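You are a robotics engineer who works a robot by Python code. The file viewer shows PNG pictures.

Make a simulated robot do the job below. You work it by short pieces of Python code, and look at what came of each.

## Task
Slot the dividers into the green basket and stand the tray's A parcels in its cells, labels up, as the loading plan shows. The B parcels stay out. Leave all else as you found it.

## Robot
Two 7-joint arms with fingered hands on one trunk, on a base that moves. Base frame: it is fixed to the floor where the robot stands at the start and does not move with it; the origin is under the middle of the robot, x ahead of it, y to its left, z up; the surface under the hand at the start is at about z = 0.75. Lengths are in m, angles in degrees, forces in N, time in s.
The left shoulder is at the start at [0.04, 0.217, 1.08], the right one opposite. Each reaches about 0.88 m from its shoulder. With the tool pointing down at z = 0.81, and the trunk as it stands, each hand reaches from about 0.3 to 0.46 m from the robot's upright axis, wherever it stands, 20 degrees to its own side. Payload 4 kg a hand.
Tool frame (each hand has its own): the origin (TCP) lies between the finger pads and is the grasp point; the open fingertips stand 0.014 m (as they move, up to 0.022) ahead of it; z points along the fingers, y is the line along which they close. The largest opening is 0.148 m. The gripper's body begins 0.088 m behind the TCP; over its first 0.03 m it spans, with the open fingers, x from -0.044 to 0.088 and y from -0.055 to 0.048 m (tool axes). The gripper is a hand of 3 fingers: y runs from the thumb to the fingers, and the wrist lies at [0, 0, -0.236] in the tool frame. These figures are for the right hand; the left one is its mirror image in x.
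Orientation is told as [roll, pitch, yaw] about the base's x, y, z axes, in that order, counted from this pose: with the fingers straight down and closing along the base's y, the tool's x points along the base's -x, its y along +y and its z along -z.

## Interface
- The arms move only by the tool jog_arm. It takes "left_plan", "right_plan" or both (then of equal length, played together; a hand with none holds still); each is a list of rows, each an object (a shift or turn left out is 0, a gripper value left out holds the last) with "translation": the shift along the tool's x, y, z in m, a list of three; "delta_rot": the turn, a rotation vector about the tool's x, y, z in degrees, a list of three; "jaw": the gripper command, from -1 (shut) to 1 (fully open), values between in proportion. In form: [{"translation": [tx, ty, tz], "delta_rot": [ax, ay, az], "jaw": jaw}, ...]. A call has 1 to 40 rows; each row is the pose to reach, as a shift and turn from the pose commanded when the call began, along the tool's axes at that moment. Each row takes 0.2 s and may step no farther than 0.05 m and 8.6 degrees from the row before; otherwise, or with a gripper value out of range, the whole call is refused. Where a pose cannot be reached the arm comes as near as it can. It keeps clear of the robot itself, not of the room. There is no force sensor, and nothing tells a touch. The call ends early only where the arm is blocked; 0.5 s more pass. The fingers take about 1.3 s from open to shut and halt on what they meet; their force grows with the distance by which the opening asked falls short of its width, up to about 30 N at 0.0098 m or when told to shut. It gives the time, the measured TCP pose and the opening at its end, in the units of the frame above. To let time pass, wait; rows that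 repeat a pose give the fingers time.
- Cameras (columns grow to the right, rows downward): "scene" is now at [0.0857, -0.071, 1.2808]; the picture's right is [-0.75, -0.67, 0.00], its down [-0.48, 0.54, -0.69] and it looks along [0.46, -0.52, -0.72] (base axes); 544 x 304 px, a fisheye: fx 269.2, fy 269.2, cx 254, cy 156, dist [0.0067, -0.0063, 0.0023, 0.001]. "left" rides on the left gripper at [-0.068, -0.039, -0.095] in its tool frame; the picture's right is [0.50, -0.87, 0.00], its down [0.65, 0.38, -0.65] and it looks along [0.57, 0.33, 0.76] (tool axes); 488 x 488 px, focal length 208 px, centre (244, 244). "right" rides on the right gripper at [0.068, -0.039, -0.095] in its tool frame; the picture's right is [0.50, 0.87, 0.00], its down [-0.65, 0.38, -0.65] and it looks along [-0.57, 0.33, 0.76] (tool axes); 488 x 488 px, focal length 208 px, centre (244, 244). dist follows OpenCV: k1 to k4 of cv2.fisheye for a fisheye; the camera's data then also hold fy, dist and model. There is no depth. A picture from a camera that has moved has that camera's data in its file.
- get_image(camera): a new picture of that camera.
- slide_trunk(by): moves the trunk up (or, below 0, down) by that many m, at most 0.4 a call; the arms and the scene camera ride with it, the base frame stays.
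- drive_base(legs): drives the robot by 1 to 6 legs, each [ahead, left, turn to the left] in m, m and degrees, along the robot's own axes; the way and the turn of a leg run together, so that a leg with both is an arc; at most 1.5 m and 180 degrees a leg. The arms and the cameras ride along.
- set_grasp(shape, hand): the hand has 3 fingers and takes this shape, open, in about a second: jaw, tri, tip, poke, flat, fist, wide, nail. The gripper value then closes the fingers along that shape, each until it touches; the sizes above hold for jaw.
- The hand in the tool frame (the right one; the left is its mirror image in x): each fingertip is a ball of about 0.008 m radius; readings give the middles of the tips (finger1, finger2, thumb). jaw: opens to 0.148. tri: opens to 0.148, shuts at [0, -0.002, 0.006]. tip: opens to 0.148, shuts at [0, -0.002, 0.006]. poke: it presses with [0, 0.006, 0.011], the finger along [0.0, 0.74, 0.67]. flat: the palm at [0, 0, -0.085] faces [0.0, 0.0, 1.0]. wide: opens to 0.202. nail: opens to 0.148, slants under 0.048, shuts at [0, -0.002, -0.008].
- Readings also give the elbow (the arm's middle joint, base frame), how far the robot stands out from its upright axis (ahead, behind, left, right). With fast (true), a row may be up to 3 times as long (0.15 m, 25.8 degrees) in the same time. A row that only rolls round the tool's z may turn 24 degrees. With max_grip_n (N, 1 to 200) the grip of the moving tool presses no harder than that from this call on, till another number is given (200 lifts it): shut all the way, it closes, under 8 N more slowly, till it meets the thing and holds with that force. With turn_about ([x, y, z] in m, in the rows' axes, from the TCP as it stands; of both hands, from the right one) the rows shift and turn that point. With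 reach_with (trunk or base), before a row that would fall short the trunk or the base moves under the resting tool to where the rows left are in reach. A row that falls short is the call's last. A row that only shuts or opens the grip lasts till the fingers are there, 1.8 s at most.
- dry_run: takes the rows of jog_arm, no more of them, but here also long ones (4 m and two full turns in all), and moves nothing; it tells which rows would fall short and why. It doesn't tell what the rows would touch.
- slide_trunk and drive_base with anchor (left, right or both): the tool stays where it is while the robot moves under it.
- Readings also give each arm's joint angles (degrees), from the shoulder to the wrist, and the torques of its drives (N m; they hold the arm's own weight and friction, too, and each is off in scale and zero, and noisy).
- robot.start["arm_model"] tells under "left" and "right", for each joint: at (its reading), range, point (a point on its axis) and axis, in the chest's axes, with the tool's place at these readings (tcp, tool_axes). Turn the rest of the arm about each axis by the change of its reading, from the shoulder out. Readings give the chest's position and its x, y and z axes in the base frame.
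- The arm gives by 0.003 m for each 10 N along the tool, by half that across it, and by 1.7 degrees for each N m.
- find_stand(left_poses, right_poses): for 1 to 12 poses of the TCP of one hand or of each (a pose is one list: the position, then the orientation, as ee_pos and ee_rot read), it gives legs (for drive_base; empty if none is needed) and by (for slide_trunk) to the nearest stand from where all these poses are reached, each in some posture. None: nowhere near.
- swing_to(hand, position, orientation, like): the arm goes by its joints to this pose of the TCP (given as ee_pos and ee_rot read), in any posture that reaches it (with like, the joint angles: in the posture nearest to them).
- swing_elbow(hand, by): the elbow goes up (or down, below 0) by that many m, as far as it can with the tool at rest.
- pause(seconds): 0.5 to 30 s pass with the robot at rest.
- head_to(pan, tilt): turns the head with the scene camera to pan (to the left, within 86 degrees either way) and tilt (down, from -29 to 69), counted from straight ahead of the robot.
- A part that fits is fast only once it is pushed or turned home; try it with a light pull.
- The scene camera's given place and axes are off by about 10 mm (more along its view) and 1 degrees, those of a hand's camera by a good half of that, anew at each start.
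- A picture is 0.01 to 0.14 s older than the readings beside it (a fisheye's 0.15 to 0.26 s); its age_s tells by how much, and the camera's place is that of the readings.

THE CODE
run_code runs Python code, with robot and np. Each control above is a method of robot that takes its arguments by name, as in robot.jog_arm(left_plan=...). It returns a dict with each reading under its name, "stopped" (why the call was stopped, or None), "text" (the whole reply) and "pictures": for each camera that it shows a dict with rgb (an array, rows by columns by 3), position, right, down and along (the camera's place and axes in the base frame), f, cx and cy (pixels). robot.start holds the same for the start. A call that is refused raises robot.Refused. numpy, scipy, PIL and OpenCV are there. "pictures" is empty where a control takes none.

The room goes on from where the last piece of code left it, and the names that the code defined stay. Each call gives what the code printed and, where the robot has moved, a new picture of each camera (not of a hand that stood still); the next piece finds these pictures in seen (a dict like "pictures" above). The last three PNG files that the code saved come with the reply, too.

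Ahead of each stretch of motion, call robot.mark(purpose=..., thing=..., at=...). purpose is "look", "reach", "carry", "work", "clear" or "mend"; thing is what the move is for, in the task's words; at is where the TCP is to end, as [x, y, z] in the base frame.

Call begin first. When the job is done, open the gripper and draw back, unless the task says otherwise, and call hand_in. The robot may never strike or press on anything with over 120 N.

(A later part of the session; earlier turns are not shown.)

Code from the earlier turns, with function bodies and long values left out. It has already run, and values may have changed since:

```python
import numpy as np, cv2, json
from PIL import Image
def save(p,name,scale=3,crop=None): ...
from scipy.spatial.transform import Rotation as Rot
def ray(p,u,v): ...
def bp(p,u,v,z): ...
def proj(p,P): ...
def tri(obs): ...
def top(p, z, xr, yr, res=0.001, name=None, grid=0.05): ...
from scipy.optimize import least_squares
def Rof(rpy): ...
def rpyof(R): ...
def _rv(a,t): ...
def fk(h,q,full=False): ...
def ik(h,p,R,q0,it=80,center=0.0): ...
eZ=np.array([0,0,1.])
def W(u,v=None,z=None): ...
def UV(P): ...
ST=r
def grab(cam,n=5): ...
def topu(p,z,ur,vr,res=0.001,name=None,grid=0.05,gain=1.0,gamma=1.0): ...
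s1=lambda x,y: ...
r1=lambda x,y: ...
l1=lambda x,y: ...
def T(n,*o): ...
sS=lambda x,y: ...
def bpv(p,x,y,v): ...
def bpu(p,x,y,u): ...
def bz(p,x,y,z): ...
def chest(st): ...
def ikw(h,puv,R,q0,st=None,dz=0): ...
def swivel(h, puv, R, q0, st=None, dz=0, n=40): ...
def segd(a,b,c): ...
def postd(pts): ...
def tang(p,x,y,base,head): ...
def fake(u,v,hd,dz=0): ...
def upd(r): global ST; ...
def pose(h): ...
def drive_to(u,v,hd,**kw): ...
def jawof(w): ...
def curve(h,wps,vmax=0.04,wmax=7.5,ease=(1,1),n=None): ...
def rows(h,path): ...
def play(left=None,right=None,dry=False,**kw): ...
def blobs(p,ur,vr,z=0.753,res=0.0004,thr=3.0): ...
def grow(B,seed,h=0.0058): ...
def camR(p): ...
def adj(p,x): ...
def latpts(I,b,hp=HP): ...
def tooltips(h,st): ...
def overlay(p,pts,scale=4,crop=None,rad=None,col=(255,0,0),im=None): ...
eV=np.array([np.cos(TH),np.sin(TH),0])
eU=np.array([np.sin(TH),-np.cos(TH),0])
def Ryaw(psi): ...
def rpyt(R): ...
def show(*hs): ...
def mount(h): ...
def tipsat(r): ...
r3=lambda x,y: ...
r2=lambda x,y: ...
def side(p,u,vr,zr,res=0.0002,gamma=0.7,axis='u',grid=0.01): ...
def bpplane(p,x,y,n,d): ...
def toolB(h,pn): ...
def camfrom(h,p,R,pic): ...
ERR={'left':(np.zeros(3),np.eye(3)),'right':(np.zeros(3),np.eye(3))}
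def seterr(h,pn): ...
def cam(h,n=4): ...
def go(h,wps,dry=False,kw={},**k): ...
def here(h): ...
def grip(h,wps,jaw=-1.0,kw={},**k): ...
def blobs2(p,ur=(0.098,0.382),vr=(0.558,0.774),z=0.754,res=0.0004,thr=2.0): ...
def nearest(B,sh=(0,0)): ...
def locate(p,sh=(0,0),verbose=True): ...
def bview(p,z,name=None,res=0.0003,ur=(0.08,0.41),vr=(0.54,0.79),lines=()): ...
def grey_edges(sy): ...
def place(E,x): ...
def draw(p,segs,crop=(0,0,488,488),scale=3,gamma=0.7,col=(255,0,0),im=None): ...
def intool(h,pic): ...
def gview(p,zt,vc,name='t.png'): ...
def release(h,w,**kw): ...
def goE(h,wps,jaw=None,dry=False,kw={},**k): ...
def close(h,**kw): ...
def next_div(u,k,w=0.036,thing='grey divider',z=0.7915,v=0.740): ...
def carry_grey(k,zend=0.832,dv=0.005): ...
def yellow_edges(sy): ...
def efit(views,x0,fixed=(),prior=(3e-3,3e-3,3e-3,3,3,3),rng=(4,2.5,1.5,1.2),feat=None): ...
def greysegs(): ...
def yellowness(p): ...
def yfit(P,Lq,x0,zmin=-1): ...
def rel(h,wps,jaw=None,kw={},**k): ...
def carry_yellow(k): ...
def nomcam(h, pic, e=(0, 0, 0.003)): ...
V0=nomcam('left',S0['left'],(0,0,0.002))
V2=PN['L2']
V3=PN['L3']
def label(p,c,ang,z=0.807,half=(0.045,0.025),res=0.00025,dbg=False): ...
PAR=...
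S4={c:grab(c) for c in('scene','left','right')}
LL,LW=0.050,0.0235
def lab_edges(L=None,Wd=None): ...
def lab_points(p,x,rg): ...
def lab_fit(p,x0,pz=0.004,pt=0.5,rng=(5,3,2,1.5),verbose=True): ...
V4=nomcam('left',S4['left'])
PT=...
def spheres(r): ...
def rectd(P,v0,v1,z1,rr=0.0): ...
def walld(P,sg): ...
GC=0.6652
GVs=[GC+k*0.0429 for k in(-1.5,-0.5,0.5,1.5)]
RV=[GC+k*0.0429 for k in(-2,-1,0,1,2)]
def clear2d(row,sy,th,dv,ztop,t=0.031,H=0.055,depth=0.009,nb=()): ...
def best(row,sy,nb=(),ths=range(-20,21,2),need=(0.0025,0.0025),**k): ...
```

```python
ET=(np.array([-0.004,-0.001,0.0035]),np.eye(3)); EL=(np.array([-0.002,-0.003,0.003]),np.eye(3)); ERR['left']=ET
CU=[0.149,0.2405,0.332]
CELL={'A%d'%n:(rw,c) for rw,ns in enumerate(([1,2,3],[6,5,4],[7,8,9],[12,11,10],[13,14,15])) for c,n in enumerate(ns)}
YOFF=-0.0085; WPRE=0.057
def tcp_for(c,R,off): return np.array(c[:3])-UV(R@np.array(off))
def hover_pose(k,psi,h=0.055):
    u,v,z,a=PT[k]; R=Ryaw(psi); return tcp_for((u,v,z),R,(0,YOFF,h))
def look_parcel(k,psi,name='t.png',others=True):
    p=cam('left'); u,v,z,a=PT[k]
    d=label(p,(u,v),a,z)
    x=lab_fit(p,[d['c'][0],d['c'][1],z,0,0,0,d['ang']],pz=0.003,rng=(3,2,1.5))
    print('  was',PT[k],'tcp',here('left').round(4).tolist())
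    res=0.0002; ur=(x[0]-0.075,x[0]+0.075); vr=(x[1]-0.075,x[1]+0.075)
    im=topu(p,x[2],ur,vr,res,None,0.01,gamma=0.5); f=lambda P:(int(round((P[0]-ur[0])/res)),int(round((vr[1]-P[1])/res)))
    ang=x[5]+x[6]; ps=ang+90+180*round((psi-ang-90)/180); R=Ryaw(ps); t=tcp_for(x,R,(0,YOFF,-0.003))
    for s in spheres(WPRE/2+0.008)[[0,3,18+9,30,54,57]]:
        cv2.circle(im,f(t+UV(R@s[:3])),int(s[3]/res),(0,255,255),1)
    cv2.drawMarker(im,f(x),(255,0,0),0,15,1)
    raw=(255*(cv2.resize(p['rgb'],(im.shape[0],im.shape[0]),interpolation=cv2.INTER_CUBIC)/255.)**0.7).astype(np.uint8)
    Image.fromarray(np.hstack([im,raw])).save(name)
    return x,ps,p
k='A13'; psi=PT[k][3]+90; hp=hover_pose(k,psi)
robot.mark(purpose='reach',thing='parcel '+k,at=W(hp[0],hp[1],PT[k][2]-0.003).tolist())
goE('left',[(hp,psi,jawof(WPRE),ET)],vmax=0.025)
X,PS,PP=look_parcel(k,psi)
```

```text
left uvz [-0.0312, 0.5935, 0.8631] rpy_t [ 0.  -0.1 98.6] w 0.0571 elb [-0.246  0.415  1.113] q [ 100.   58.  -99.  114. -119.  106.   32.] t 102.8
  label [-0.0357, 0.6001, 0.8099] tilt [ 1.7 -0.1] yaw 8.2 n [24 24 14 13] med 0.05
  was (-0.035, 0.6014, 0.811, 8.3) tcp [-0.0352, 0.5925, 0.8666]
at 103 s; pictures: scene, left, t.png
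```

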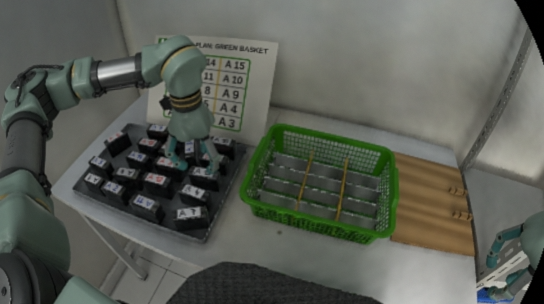

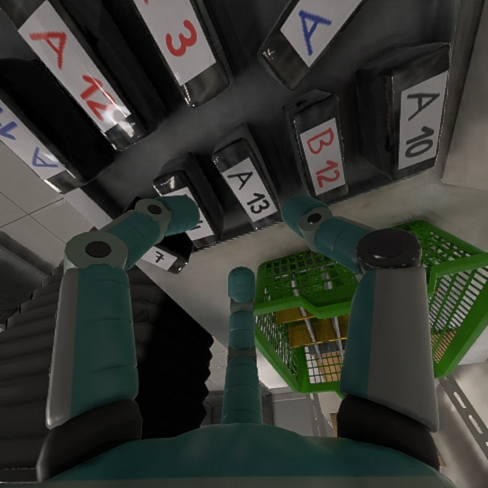

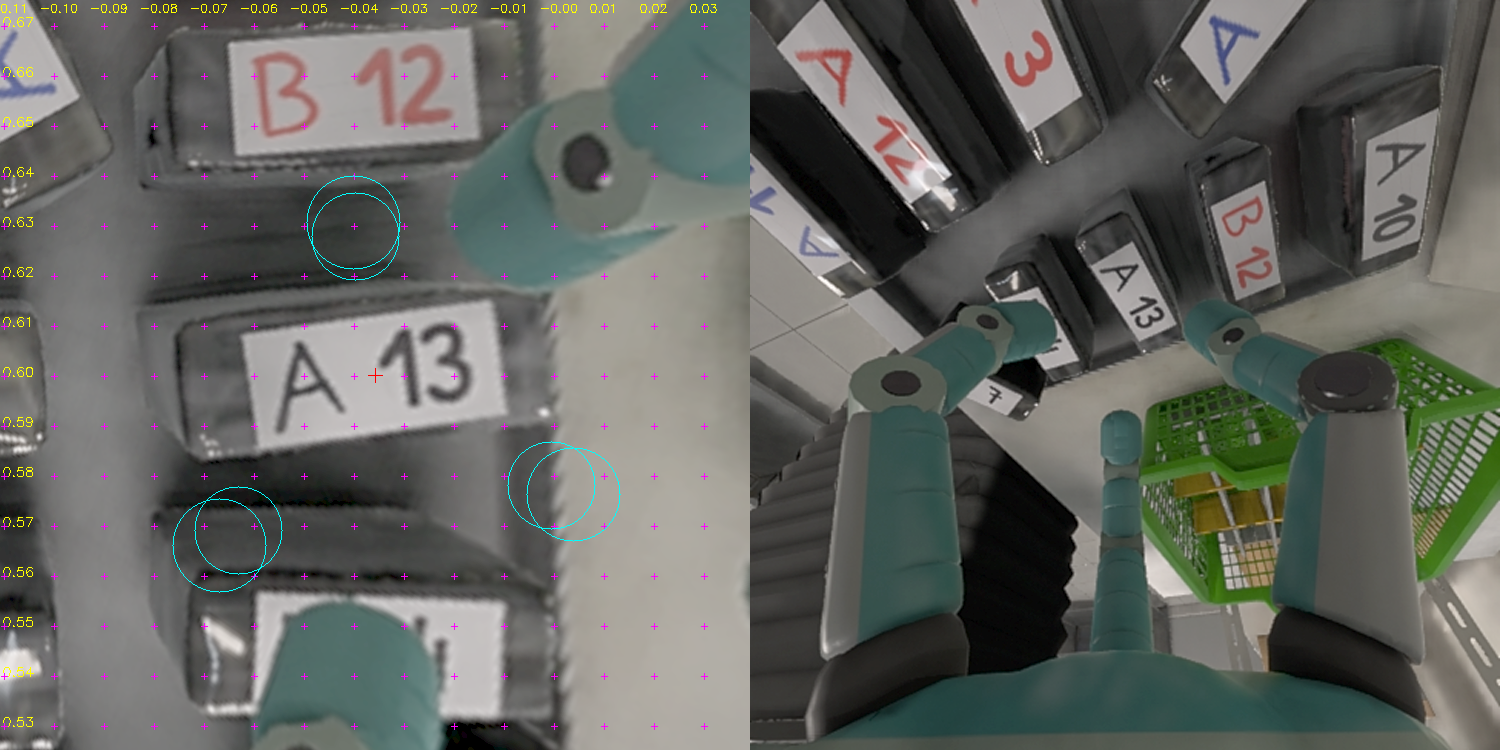

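```python
def inhand(p=None,x0=None,verbose=True):
    """label pose in the tool frame, from the hand camera"""
    pic=p or grab('left'); q=intool('left',pic)   # frame: u=tool x, v=-tool y, z=-tool z
    if x0 is None:
        d=label(q,(0,0.0075),0,0.003); x0=[d['c'][0],d['c'][1],0.003,0,0,0,d['ang']] if d else [0,0.0075,0.003,0,0,0,0]
    x=lab_fit(q,x0,pz=0.002,pt=3,rng=(4,3,2,1.5),verbose=verbose); return x,q
def pick(X,ps,dy=0.0,dx=0.0,w=WPRE,depth=0.009,force=12):
    R=Ryaw(ps); t=tcp_for(X,R,(dx,YOFF+dy,0.006-depth)); E=ERR['left']
    goE('left',[(t+[0,0,0.03],ps,jawof(w),E),(t,ps,None,E)],jaw=-1.0,kw=dict(max_grip_n=force),vmax=0.018,ease=(1,1.5))
    print(ST['left_fingertips'])
    x,q=inhand()
    a=topu(q,x[2],(-0.06,0.06),(-0.04,0.06),0.00016,None,0.01,gamma=0.5)
    b=draw(q,place(lab_edges(),x),(130,110,360,340),a.shape[0]/230,gamma=0.55)
    n=min(a.shape[0],b.shape[0]); Image.fromarray(np.hstack([a[:n],b[:n]])).save('t.png'); return x
IH=pick(X,96.5,dy=0.0013,dx=0.001,w=0.053)
```

```text
left uvz [-0.0307, 0.5934, 0.8022] rpy_t [ 0.1  0.4 96.4] w 0.0405 elb [-0.249  0.415  1.082] q [  92.   58. -100.  113. -122.   98.   34.] t 105.2
[[-0.0248, 0.0137, 0.0055], [0.0208, 0.0125, 0.0074], [0.0007, -0.0311, 0.0058]]
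  label [0.0, 0.006, 0.0018] tilt [ 1.1 -0.1] yaw 2.8 n [ 8 24 13 14] med 0.07
at 105 s; pictures: scene, left, t.png
```

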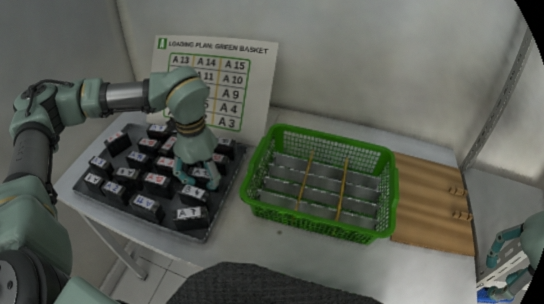

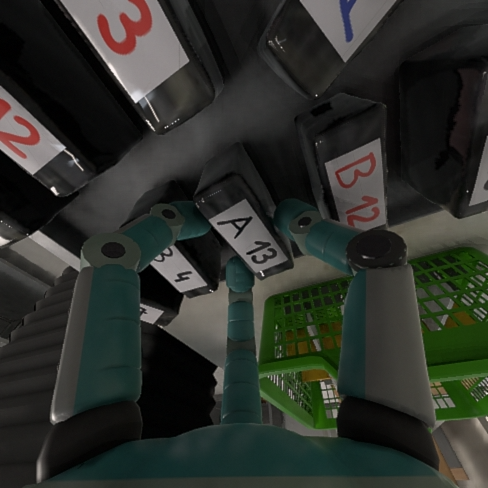

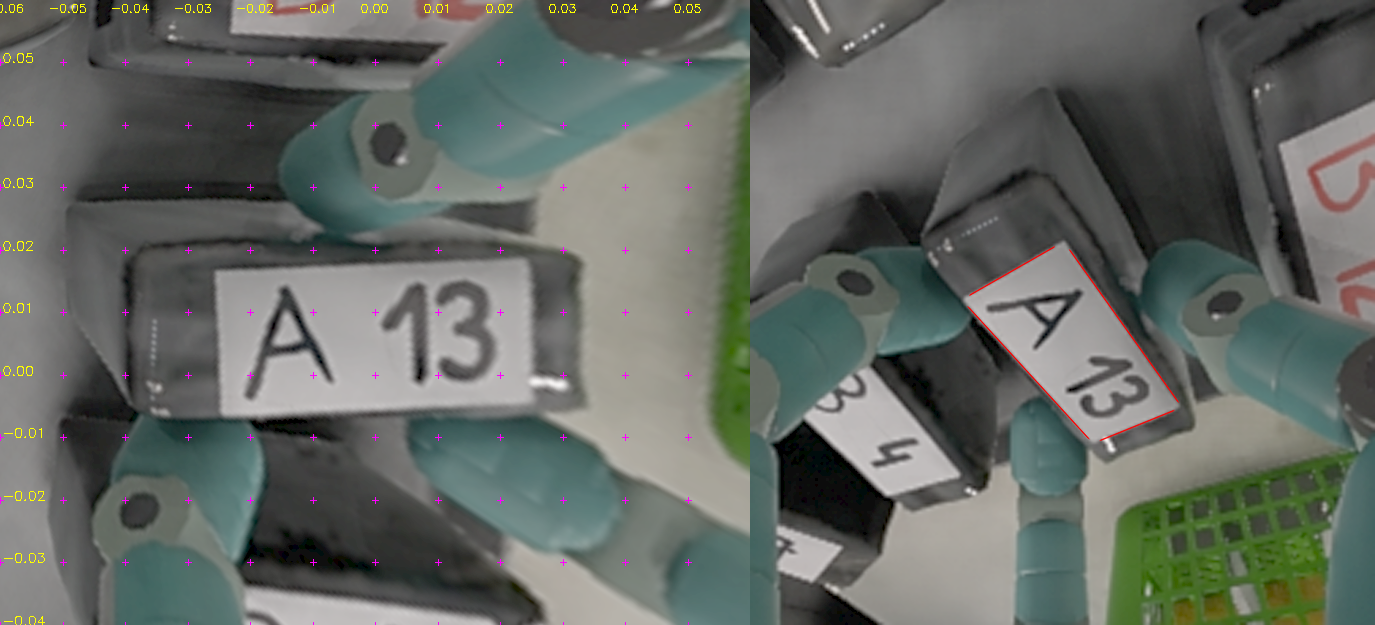

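```python
def Rplace(th,psi): return Rot.from_rotvec(np.radians(-th)*eU).as_matrix()@Ryaw(psi)
JOB={}
def carry(k,off,yawin,th,dv,zt,psi=90,du=0.0,zh=0.862,vmax=0.045,mid=None):
    rw,c=CELL[k]; R=Rplace(th,psi-yawin); h0=here('left'); a0=rpyt(pose('left')[1])[2]
    tgt=np.array([CU[c]+du,RV[rw]+dv,zt]); JOB.update(k=k,off=np.array(off),yawin=yawin,th=th,tgt=tgt,psi=psi)
    hv=tcp_for([tgt[0],tgt[1]-0.002*np.sign(-th) if abs(th)>8 else tgt[1],zh],R,off)
    robot.mark(purpose='carry',thing='parcel '+k,at=W(tcp_for(tgt,R,off)).tolist())
    a1=psi-yawin
    if mid is not None: a0=mid
    Ri=lambda f:Rplace(th*f,a0+(a1-a0)*f); Pi=lambda f,z:np.r_[h0[:2]+(hv[:2]-h0[:2])*f,z]
    D=np.linalg.norm(hv[:2]-h0[:2]); f1=min(0.15,0.025/D)
    wp=[(Pi(0,h0[2]+0.05),None,None,ERR['left']),(Pi(f1,0.905),Ri(0.08),None,ERR['left']),(Pi(0.5,0.935),Ri(0.5),None,EL),(Pi(1-f1*0.6,0.918),Ri(0.95),None,EL),(Pi(1,zh+0.025),R,None,EL),(hv,R,None,EL)]
    goE('left',wp,vmax=vmax,wmax=8,ease=(1,1.5))
def gridsegs():
    E=[]
    for v in GVs:
        for s in(-1,1): E.append(([0.10,v+s*0.002+0.0007,0.7943],[0.381,v+s*0.002-0.0007,0.7943]))
    for u in(0.1945,0.2875):
        for s in(-1,1): E.append(([u+s*0.002,0.556,0.7943],[u+s*0.002,0.776,0.7943]))
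    return np.array([[W(np.array(a)),W(np.array(b))] for a,b in E])
def box_segs(x,Lp=0.073,t=0.029,H=0.055):
    c=np.array([[a*Lp/2,b*t/2,z] for z in(0,-H) for a,b in((-1,-1),(1,-1),(1,1),(-1,1))])
    return place(np.array([[c[i],c[j]] for i,j in((0,1),(1,2),(2,3),(3,0),(4,5),(5,6),(6,7),(7,4),(0,4),(1,5),(2,6),(3,7))]),x)
def held():
    """pose of the held parcel's top centre in the basket frame"""
    p0,R=pose('left'); R=ERR['left'][1]@R; c=here('left')+UV(R@JOB['off'])
    Rp=R@Ryaw(90).T@Rot.from_euler('z',JOB['yawin'],degrees=True).as_matrix()
    return np.r_[c,np.degrees(UV(Rot.from_matrix(Rp).as_rotvec()))]
def look_basket(sh=(0,0),H=0.055,loc=True,pic=None):
    p=cam('left') if pic is None else pic
    if loc: p=locate(p,sh); seterr('left',p)
    x,q=inhand(p,IH); print('  in-hand change mm/deg',((x-IH)[:3]*1000).round(1),(x-IH)[3:6].round(1))
    xb=held(); print('  held',xb.round(4).tolist(),'target',JOB['tgt'].round(4).tolist())
    a=draw(p,gridsegs(),(0,0,488,400),2.2,gamma=0.6,col=(0,200,255)); a=draw(p,box_segs(xb,H=H),(0,0,488,400),2.2,im=a)
    b=bview(p,0.754,None,0.0005); b=np.pad(b,((0,a.shape[0]-b.shape[0]),(0,0),(0,0)))
    Image.fromarray(np.hstack([a,b])).save('t.png'); return p
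carry('A13',(-0.003,-0.007,-0.0018),1.0,-14,-0.007,0.821)
PB=look_basket(H=0.056)
```

```text
left uvz [0.1538, 0.7405, 0.8574] rpy_t [-14.3  -0.7  88.9] w 0.0368 elb [-0.083  0.532  1.105] q [  95.   26.  -96.   89. -128.   97.   36.] t 108.4
locate: n 24 of 32 rms 0.17 shift mm [-3.062 -2.184 -0.175] deg [ 0.021  0.018 -0.08 ] i -22.0 22.0 j -3.0 15.0
left tool in basket frame [0.1487, 0.7352, 0.8602] [-14.32  -0.72  88.87] err mm [-5.117 -5.241  2.798] [ 0.021  0.018 -0.08 ]
  label [-0.0017, 0.0087, 0.0019] tilt [-1.2 -3.3] yaw 0.6 n [24 24 10 14] med 0.09
  in-hand change mm/deg [-1.7  2.7  0.1] [-2.4 -3.1 -2.2]
  held [0.1458, 0.7416, 0.8637, 14.3312, 0.4484, -0.2184] target [0.149, 0.744, 0.821]
at 108 s; pictures: scene, left, t.png
```

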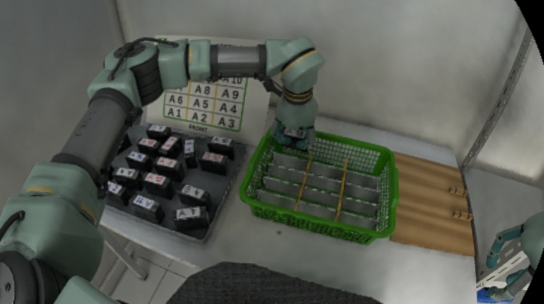

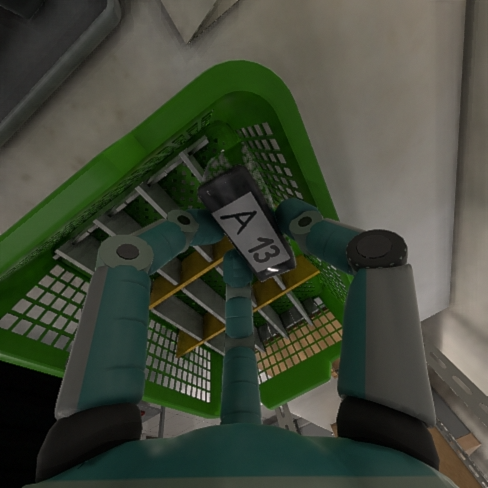

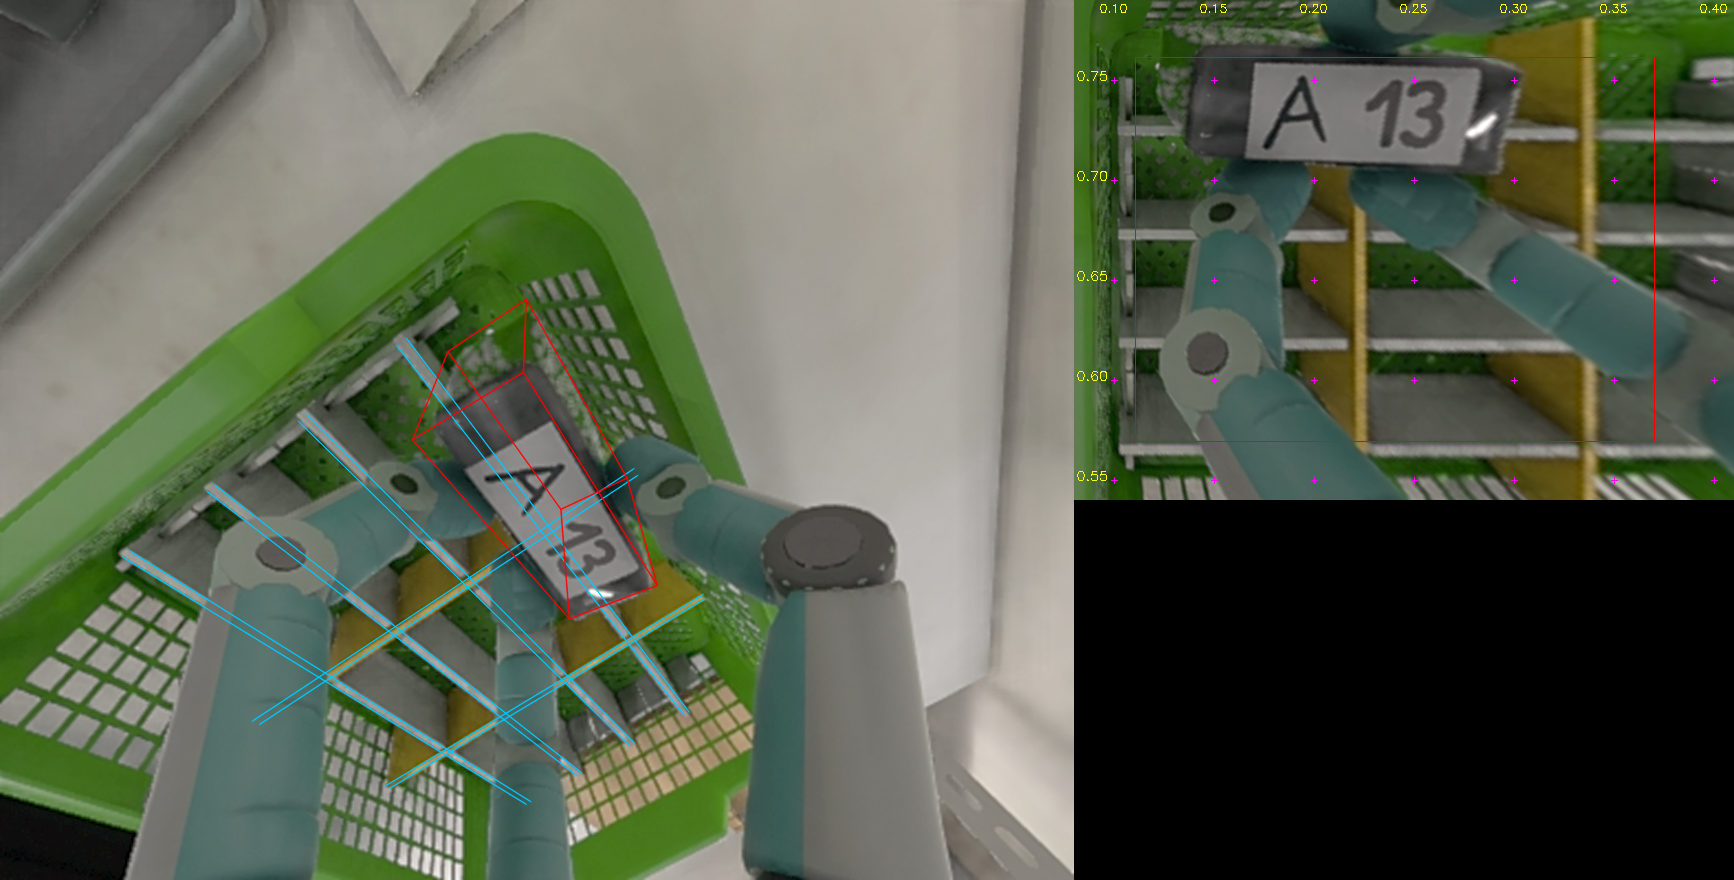

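```python
def Rx(x): return Rot.from_rotvec(np.radians(x[3:6])).as_matrix()@Rot.from_euler('z',x[6] if len(x)>6 else 0,degrees=True).as_matrix()
MU=np.array([eU,eV,eZ]).T
def body_in_tool(x):
    """(centre, rotation) of the parcel's top in the 'intool' frame, from its label"""
    R=Rx(x); bo=JOB['bo']; return x[:3]+R@np.array([bo[0],bo[1],0]),R@Rot.from_euler('z',bo[2],degrees=True).as_matrix()
def held():
    c,Rb=body_in_tool(JOB['x']); R=ERR['left'][1]@pose('left')[1]; Q=MU.T@R@Ryaw(90).T@MU
    return np.r_[here('left')+Q@c,np.degrees(Rot.from_matrix(Q@Rb).as_rotvec())]
def look_basket(sh=(0,0),loc=True,pic=None):
    p=cam('left') if pic is None else pic
    if loc: p=locate(p,sh); seterr('left',p)
    x,q=inhand(p,JOB['x']); print('  in-hand change mm/deg',((x-JOB['x'])[:3]*1000).round(1),(x-JOB['x'])[3:6].round(1),ST['left_fingertips']); JOB['x']=x
    xb=held(); print('  held',xb.round(4).tolist(),'target',JOB['tgt'].round(4).tolist())
    a=draw(p,gridsegs(),(40,60,400,400),2.4,gamma=0.6,col=(0,200,255))
    cr=(165,115,325,300); b=draw(p,box_segs(xb,H=JOB['H']),cr,816/185,gamma=0.5); c=draw(p,[],cr,816/185,gamma=0.5)
    n=min(a.shape[0],b.shape[0]); Image.fromarray(np.hstack([a[:n],b[:n],c[:n,100:600]])).save('t.png'); return p
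JOB.update(bo=(-0.003,0.001,-1.8),x=IH,H=0.056)
PB=look_basket(loc=False,pic=PB)
```

```text
label [-0.0017, 0.0087, 0.0019] tilt [-1.2 -3.3] yaw 0.6 n [24 24 10 14] med 0.09
  in-hand change mm/deg [-1.7  2.7  0.1] [-2.4 -3.1 -2.2] [[-0.0166, 0.0099, 0.0034], [0.0125, 0.0102, 0.0037], [0.0001, -0.0317, 0.0059]]
  held [0.1442, 0.7443, 0.8643, 13.0276, -2.5183, -2.8519] target [0.149, 0.744, 0.821]
at 108 s; pictures: none, as the robot has not moved
```

View /workdir/runs/start0/t.png

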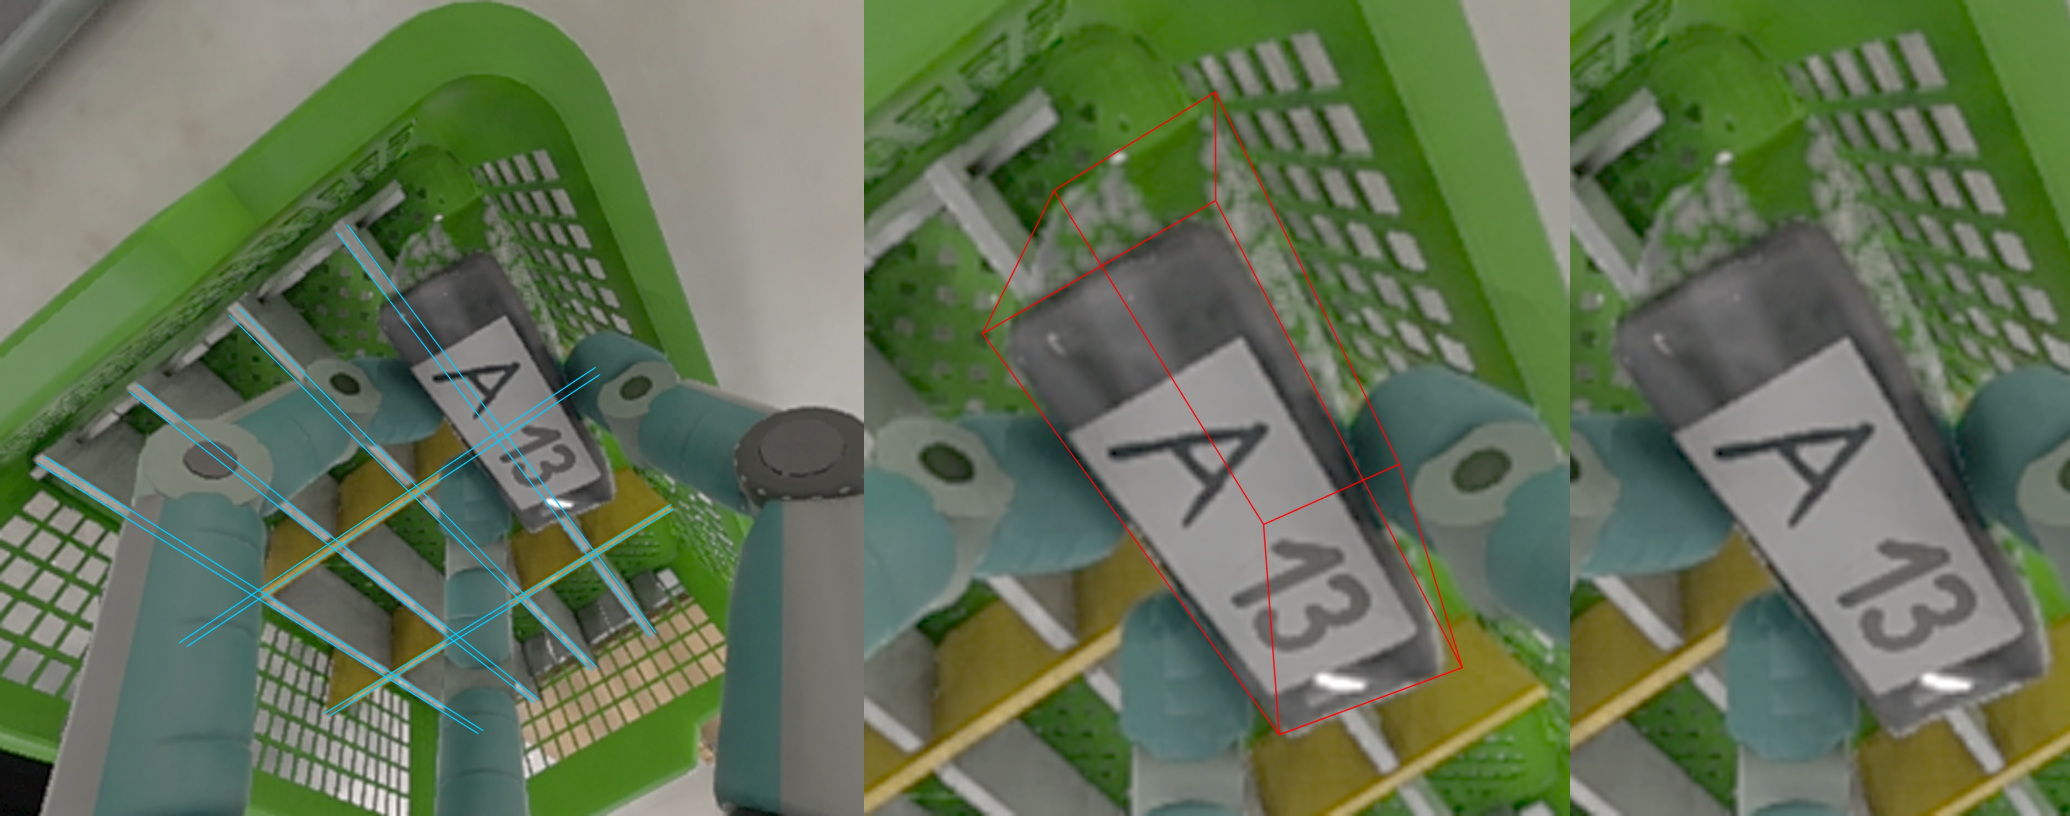

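```python
PLACED={}
def clear3d(tcp,R,r):
    S=spheres(r); P=tcp+UV(S[:,:3]@R.T); out={}
    out['wall']=(np.minimum(walld(P[:,1:],1),walld(P[:,1:],-1))-S[:,3]).min()
    du=0.155-np.abs(P[:,0]-0.2402)-(0.838-np.minimum(P[:,2],0.838))*0.17; top=np.where(np.abs(P[:,1]-0.6657)<0.06,0.854,0.838)
    out['side']=(np.hypot(np.maximum(du,0),np.maximum(P[:,2]-top,0))-S[:,3]).min()
    d=np.min([rectd(P[:,1:],g-0.002,g+0.002,0.7943) for g in GVs]+[rectd(P[:,[0,2]],u-0.002,u+0.002,0.7943) for u in(0.1945,0.2875)],0); out['div']=(d-S[:,3]).min()
    for k,(u,v,z) in PLACED.items():
        dd=(np.linalg.norm(np.c_[np.maximum(np.abs(P[:,0]-u)-0.035,0),np.maximum(np.abs(P[:,1]-v)-0.0125,0),np.maximum(P[:,2]-z+0.002,0)],axis=1)-0.002-S[:,3]).min()
        if dd<0.01: out[k]=dd
    return {k:round(float(v)*1000,1) for k,v in out.items()}
def place_pose(tgt,th):
    c,Rb=body_in_tool(JOB['x']); yaw=0 if abs(JOB['psi']-90)<45 else 180
    Rt=Rot.from_euler('x',-th,degrees=True).as_matrix()@Rot.from_euler('z',yaw,degrees=True).as_matrix()
    Q=Rt@Rb.T; return np.array(tgt)-Q@c,MU@Q@MU.T@Ryaw(90)
def relw(): 
    f=np.array(ST['left_fingertips']); return 2*((f[:2,1].mean()-f[2,1]+0.0055)/1.5-0.008)
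def put(tgt=None,th=None,w=None,dry=False):
    tgt=JOB['tgt'] if tgt is None else np.array(tgt); th=JOB['th'] if th is None else th; w=w or relw()
    t,R=place_pose(tgt,th); print('  tcp',t.round(4).tolist(),rpyt(R).round(1),'w',round(w,4),'clear',clear3d(t,R,w/2+0.008))
    if dry: return
    h0=here('left'); E=ERR['left']; s=-np.sign(th)*0.0 
    goE('left',[(np.r_[t[:2],h0[2]-0.012],R,None,E),(t,R,None,E)],vmax=0.014,wmax=3,ease=(1,1.5))
    robot.mark(purpose='clear',thing='parcel '+JOB['k'],at=W(t+[0,0,0.05]).tolist())
    release('left',w)
    return after()
def after():
    p=cam('left'); k=JOB['k']; rw,c=CELL[k]; z=0.7548+JOB['H']
    d=label(p,(CU[c],RV[rw]),0,z)
    try:
        x=lab_fit(p,[d['c'][0],d['c'][1],z,0,0,0,d['ang']],pz=0.003,pt=3,rng=(3,2,1.5)); PLACED[k]=tuple(x[:3])
    except Exception as e: print('no fit',e); PLACED[k]=(CU[c],RV[rw],z)
    print('  cell',CU[c],round(RV[rw],4))
    a=draw(p,[],(40,60,400,400),2.4,gamma=0.6); s=grab('scene',3)['rgb'][110:250,230:410]; s=cv2.resize(s,None,fx=5,fy=5,interpolation=cv2.INTER_CUBIC)
    Image.fromarray(np.hstack([a,np.pad(s,((0,a.shape[0]-s.shape[0]),(0,0),(0,0)))])).save('t0.png'); return p
put(dry=True)
put((0.149,RV[4]-0.0062,0.8205),-13);
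```

```text
tcp [0.1538, 0.7353, 0.8165] [-15.3  -2.9  92. ] w 0.047 clear {'wall': 7.0, 'side': 13.8, 'div': 3.0}
  tcp [0.1538, 0.736, 0.8162] [-14.3  -2.9  92. ] w 0.047 clear {'wall': 6.1, 'side': 13.8, 'div': 2.7}
left uvz [0.1584, 0.7386, 0.8125] rpy_t [-14.1  -2.8  91.7] w 0.0369 elb [-0.07   0.538  1.08 ] q [  91.   23.  -98.   88. -132.   96.   41.] t 109.9
left uvz [0.1588, 0.7385, 0.8124] rpy_t [-14.   -2.9  92.2] w 0.0474 elb [-0.068  0.538  1.08 ] q [  91.   23.  -98.   88. -132.   96.   41.] t 111.3
  label [0.1541, 0.7486, 0.8059] tilt [ 0.6 -1.2] yaw 2.7 n [ 8 24 14 14] med 0.07
  cell 0.149 0.751
at 111 s; pictures: scene, left, t0.png
```

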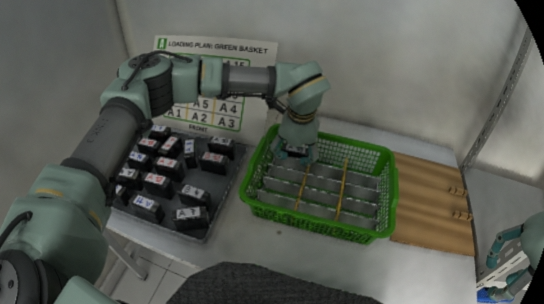

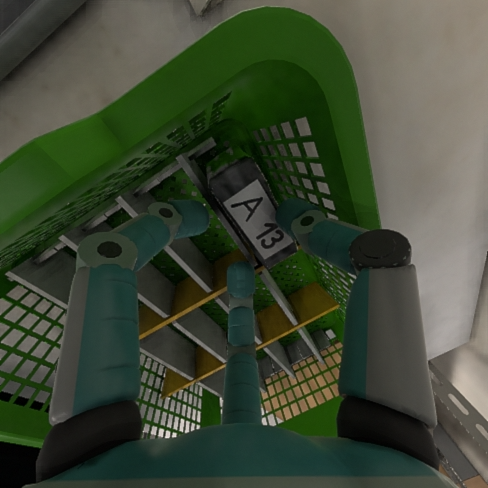

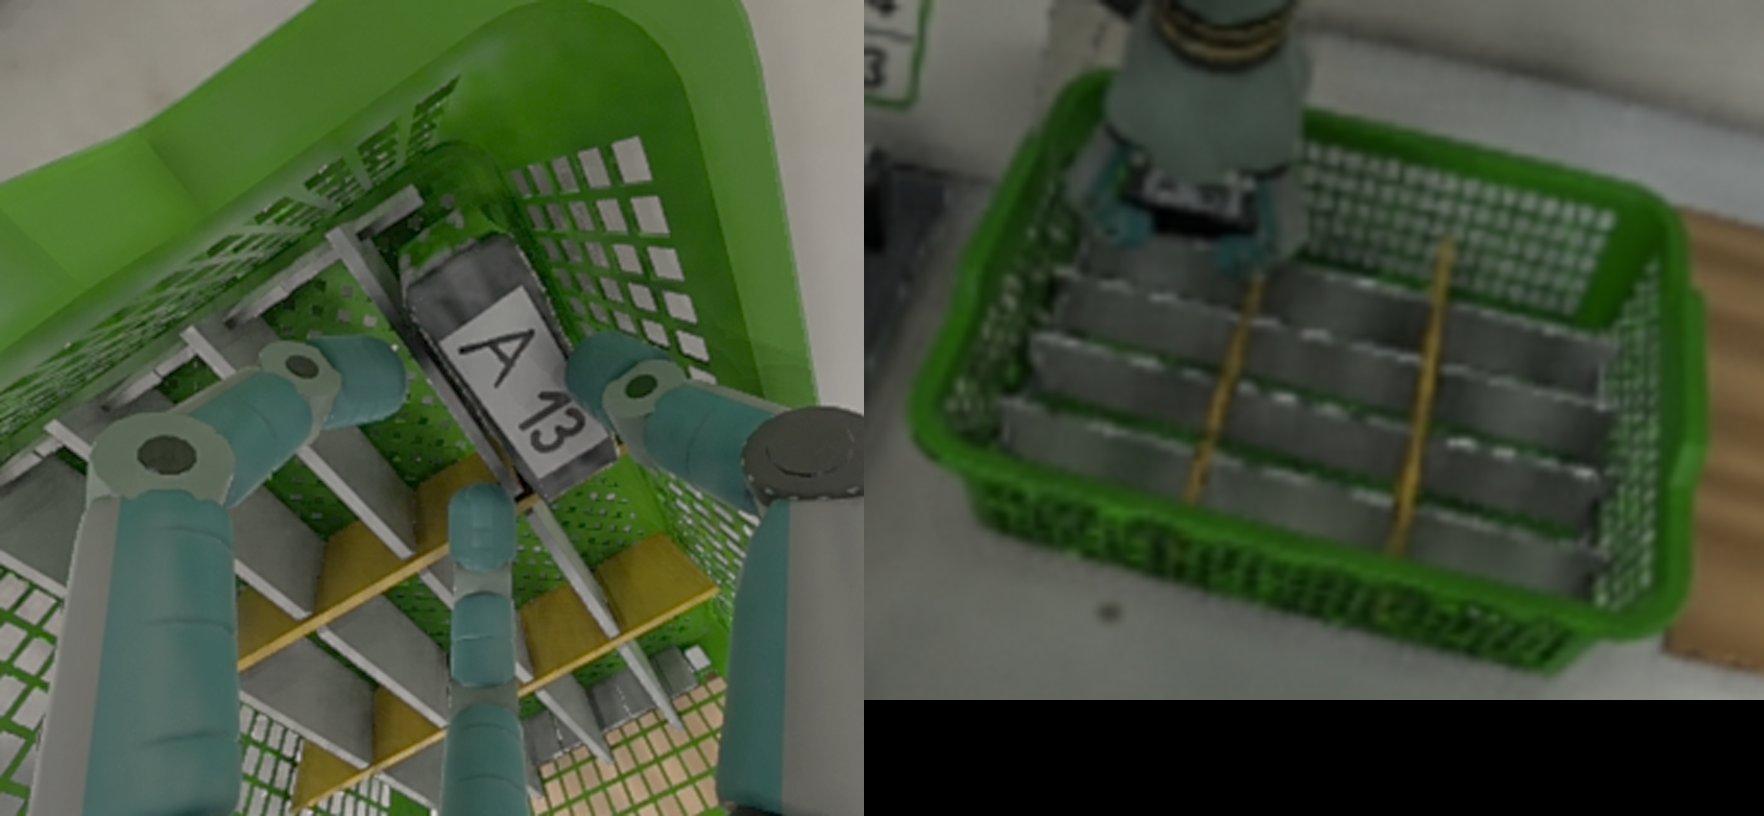

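```python
print(here('left'))
print(PT, CELL, PLACED, JOB)
```

```text
[0.154 0.733 0.815]
{'A10': (-0.04, 0.716, 0.812, 2.8), 'B12': (-0.0375, 0.6585, 0.806, 4), 'A13': (-0.035, 0.6014, 0.811, 8.3), 'B4': (-0.033, 0.543, 0.8055, -1.8), 'A8': (-0.1155, 0.673, 0.808, 119), 'A3': (-0.14, 0.5955, 0.811, 5), 'A12': (-0.1375, 0.5378, 0.8125, 5), 'A14': (-0.2435, 0.591, 0.804, 0), 'A15': (-0.2445, 0.6495, 0.806, 2.4), 'A4': (-0.232, 0.5277, 0.81, 10.5), 'A5': (-0.346, 0.5286, 0.807, -1), 'A2': (-0.237, 0.476, 0.807, 0.6), 'A7': (-0.014, 0.484, 0.809, 30), 'A11': (-0.128, 0.4705, 0.808, 0.6), 'A1': (-0.318, 0.474, 0.807, 2), 'A9': (-0.177, 0.666, 0.81, 88.5), 'A6': (-0.366, 0.63, 0.81, 65), 'B1': (-0.251, 0.708, 0.807, 3)} {'A1': (0, 0), 'A2': (0, 1), 'A3': (0, 2), 'A6': (1, 0), 'A5': (1, 1), 'A4': (1, 2), 'A7': (2, 0), 'A8': (2, 1), 'A9': (2, 2), 'A12': (3, 0), 'A11': (3, 1), 'A10': (3, 2), 'A13': (4, 0), 'A14': (4, 1), 'A15': (4, 2)} {'A13': (np.float64(0.15411145705451335), np.float64(0.7486184462753134), np.float64(0.8059207163473341))} {'k': 'A13', 'off': array([-0.003, -0.007, -0.002]), 'yawin': 1.0, 'th': -14, 'tgt': array([0.149, 0.744, 0.821]), 'psi': 90, 'bo': (-0.003, 0.001, -1.8), 'x': array([-0.002,  0.009,  0.002, -1.243, -3.283, -1.618,  2.175]), 'H': 0.056}
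at 111 s; pictures: none, as the robot has not moved
```

```python
print(YOFF,WPRE,EL,ET,ERR)
p=grab('scene',3); Image.fromarray(cv2.resize(p['rgb'],None,fx=3,fy=3,interpolation=cv2.INTER_CUBIC)).save('t.png')
q=grab('left'); Image.fromarray(cv2.resize(q['rgb'],None,fx=2,fy=2,interpolation=cv2.INTER_CUBIC)).save('t0.png')
```

```text
-0.0085 0.057 (array([-0.002, -0.003,  0.003]), array([[1., 0., 0.],
       [0., 1., 0.],
       [0., 0., 1.]])) (array([-0.004, -0.001,  0.004]), array([[1., 0., 0.],
       [0., 1., 0.],
       [0., 0., 1.]])) {'left': (array([-0.005, -0.005,  0.003]), array([[ 1.   ,  0.001, -0.   ],
       [-0.001,  1.   , -0.   ],
       [ 0.   ,  0.   ,  1.   ]])), 'right': (array([-0.002, -0.01 ,  0.004]), array([[ 1.   , -0.001,  0.003],
       [ 0.001,  1.   ,  0.002],
       [-0.003, -0.002,  1.   ]]))}
at 111 s; pictures: t.png, t0.png
```

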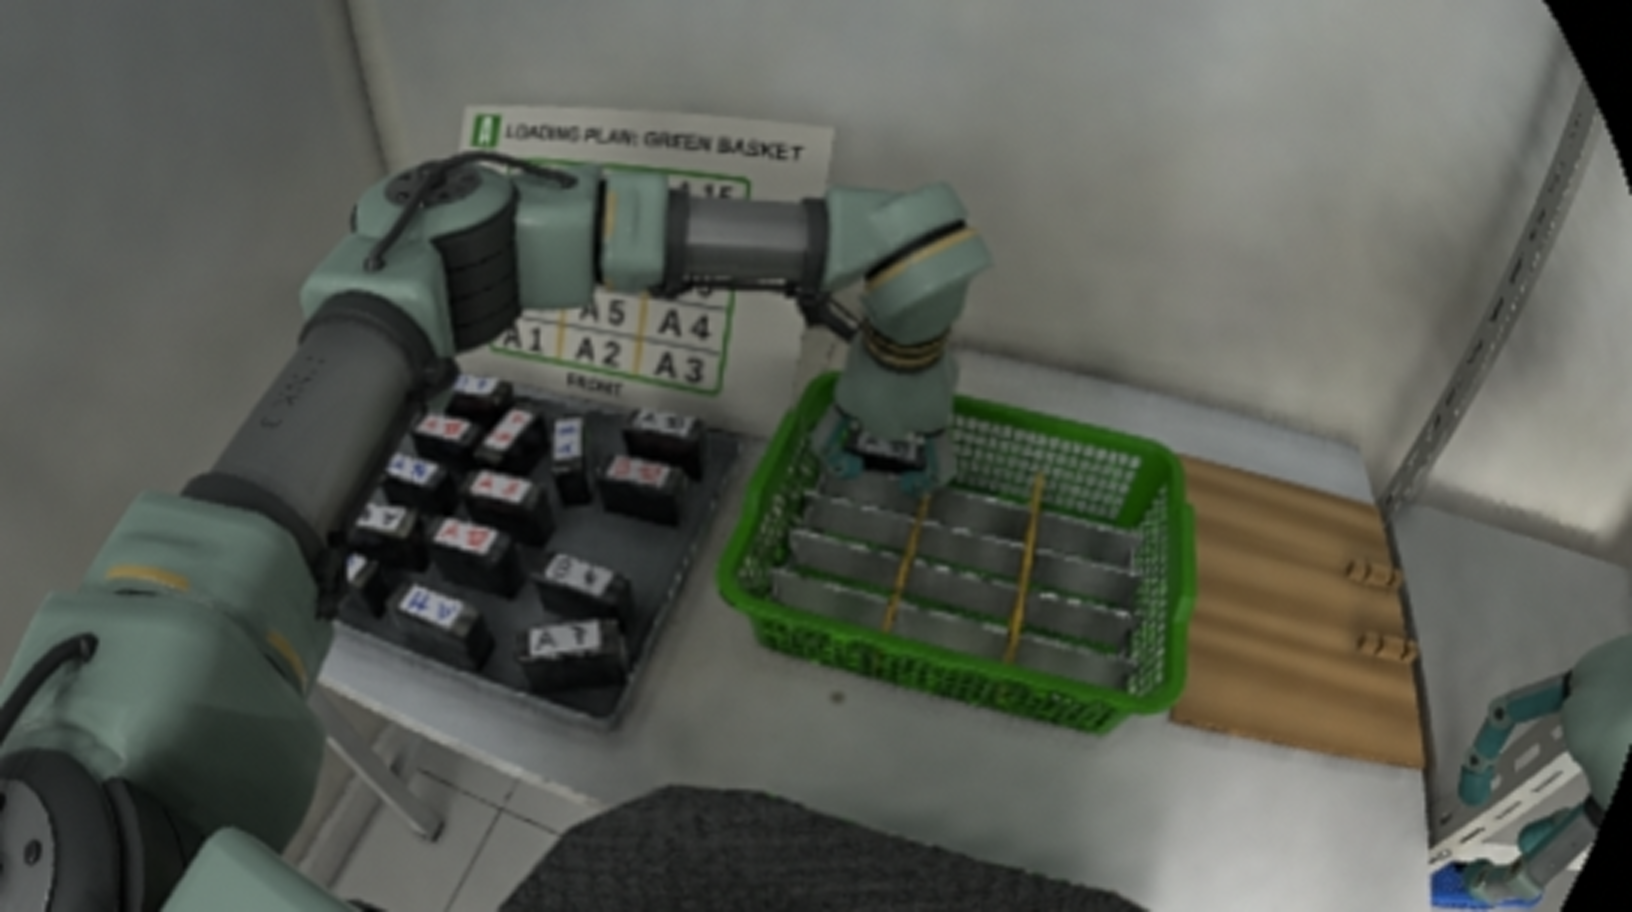

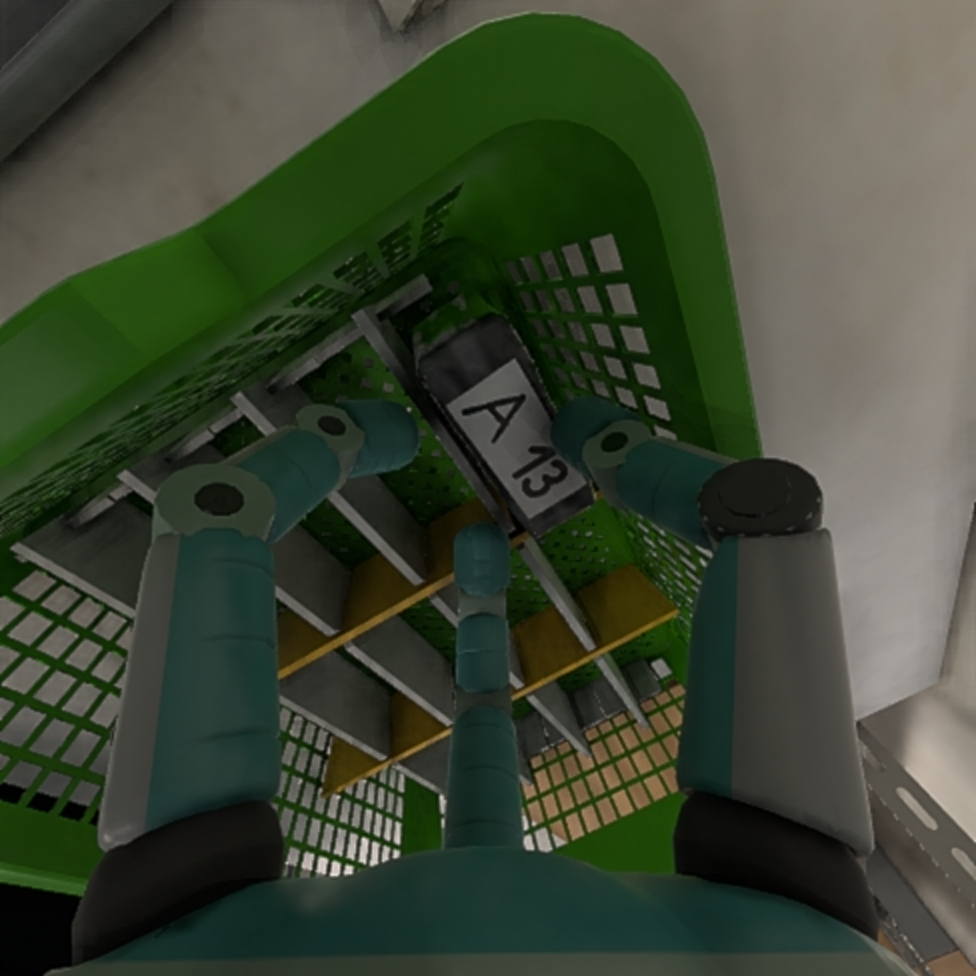

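```python
EL=(np.array([-0.005,-0.005,0.003]),np.eye(3))
def to_hover(k,psi,rise=0.0,w=WPRE,dry=False,mid=None):
    hp=hover_pose(k,psi); h0=here('left'); R0=pose('left')[1]; a0=rpyt(R0)[2] if mid is None else mid
    if not dry: robot.mark(purpose='reach',thing='parcel '+k,at=W(tcp_for(PT[k],Ryaw(psi),(0,YOFF,-0.003))).tolist())
    D=np.linalg.norm(hp[:2]-h0[:2]); Pi=lambda f,z:np.r_[h0[:2]+(hp[:2]-h0[:2])*f,z]; E=ERR['left']
    wp=[]
    if rise: wp.append((Pi(0,h0[2]+rise),None,None,E))
    fe=min(0.9,max(0.6,(h0[0]-0.0)/(h0[0]-hp[0])))
    wp+=[(Pi(min(0.15,0.025/D),0.895),None if rise else None,None,E),(Pi(0.45,0.912),a0+(psi-a0)*0.5,jawof(w),E),(Pi(max(fe,0.85),0.893),a0+(psi-a0)*0.95,None,ET),(hp,psi,None,ET)]
    return goE('left',wp,vmax=0.045,wmax=8,ease=(1,1.5),dry=dry)
print(rpyt(pose('left')[1]))
k='A14'; psi=PT[k][3]+90
print(to_hover(k,psi,rise=0.04,dry=True))
```

```text
[-14.    -2.9   92.15]
every row is in reach
left fingertips at the last pose, as now bent (base frame): [[0.628, 0.02, 0.848], [0.607, -0.027, 0.849], [0.661, -0.022, 0.848]]
at 111 s; pictures: scene
```

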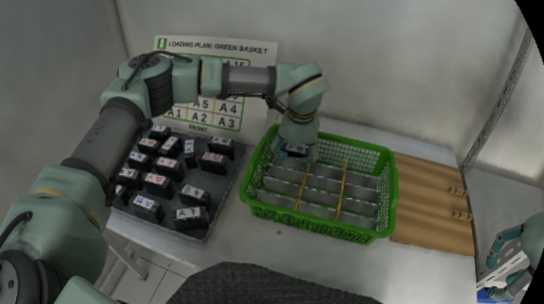

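```python
k='A14'; psi=PT[k][3]+90
r=to_hover(k,psi,rise=0.04)
X,PS,PP=look_parcel(k,psi)
```

```text
left uvz [-0.2382, 0.5857, 0.8539] rpy_t [-0.   0.1 89.7] w 0.0572 elb [-0.307  0.313  1.101] q [ 105.   76. -107.   95. -120.  106.  -14.] t 115.1
  label [-0.243, 0.5917, 0.8056] tilt [ 0.2 -0.2] yaw -0.1 n [24 20 14 14] med 0.08
  was (-0.2435, 0.591, 0.804, 0) tcp [-0.2422, 0.5847, 0.8574]
at 115 s; pictures: scene, left, t.png
```

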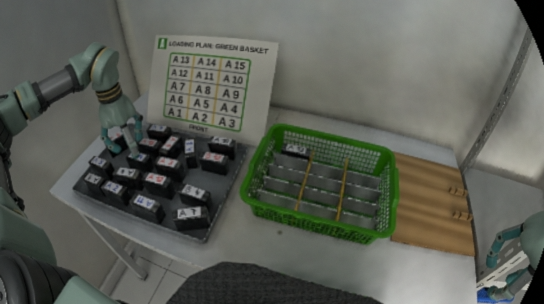

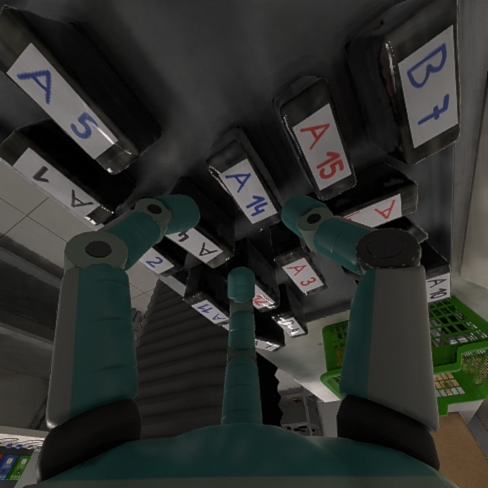

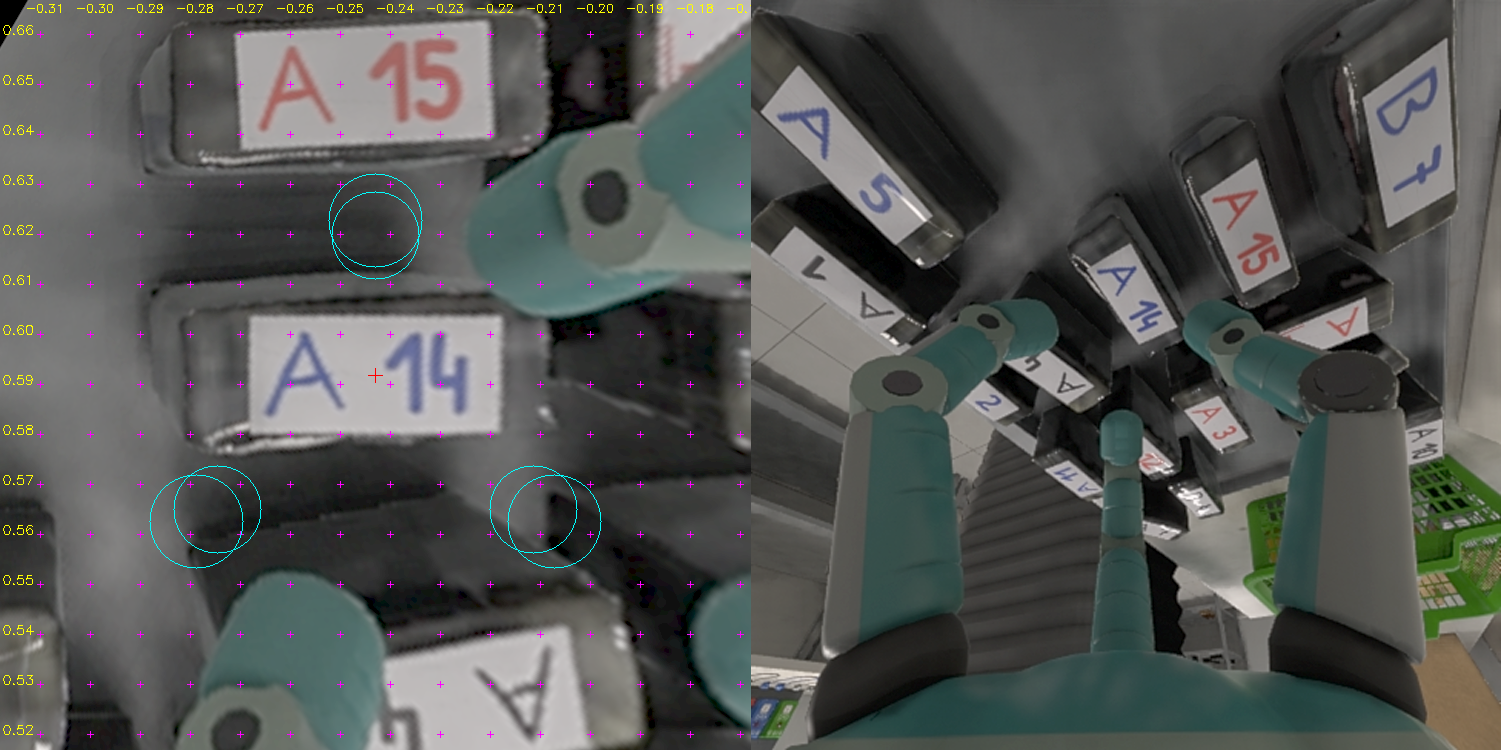

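```python
IH=pick(X,PS,dy=0.001,dx=0.002,w=0.054,depth=0.011,force=12)
```

```text
left uvz [-0.2429, 0.5848, 0.7969] rpy_t [-0.   0.1 89.7] w 0.0421 elb [-0.305  0.314  1.086] q [  96.   76. -107.   94. -118.   94.   -9.] t 117.4
[[-0.0223, 0.0144, 0.0056], [0.0256, 0.0153, 0.0042], [0.0008, -0.0308, 0.0065]]
  label [0.0081, 0.0054, 0.0055] tilt [1.  1.2] yaw -4.1 n [22 23  4  3] med 0.08
at 117 s; pictures: scene, left, t.png
```

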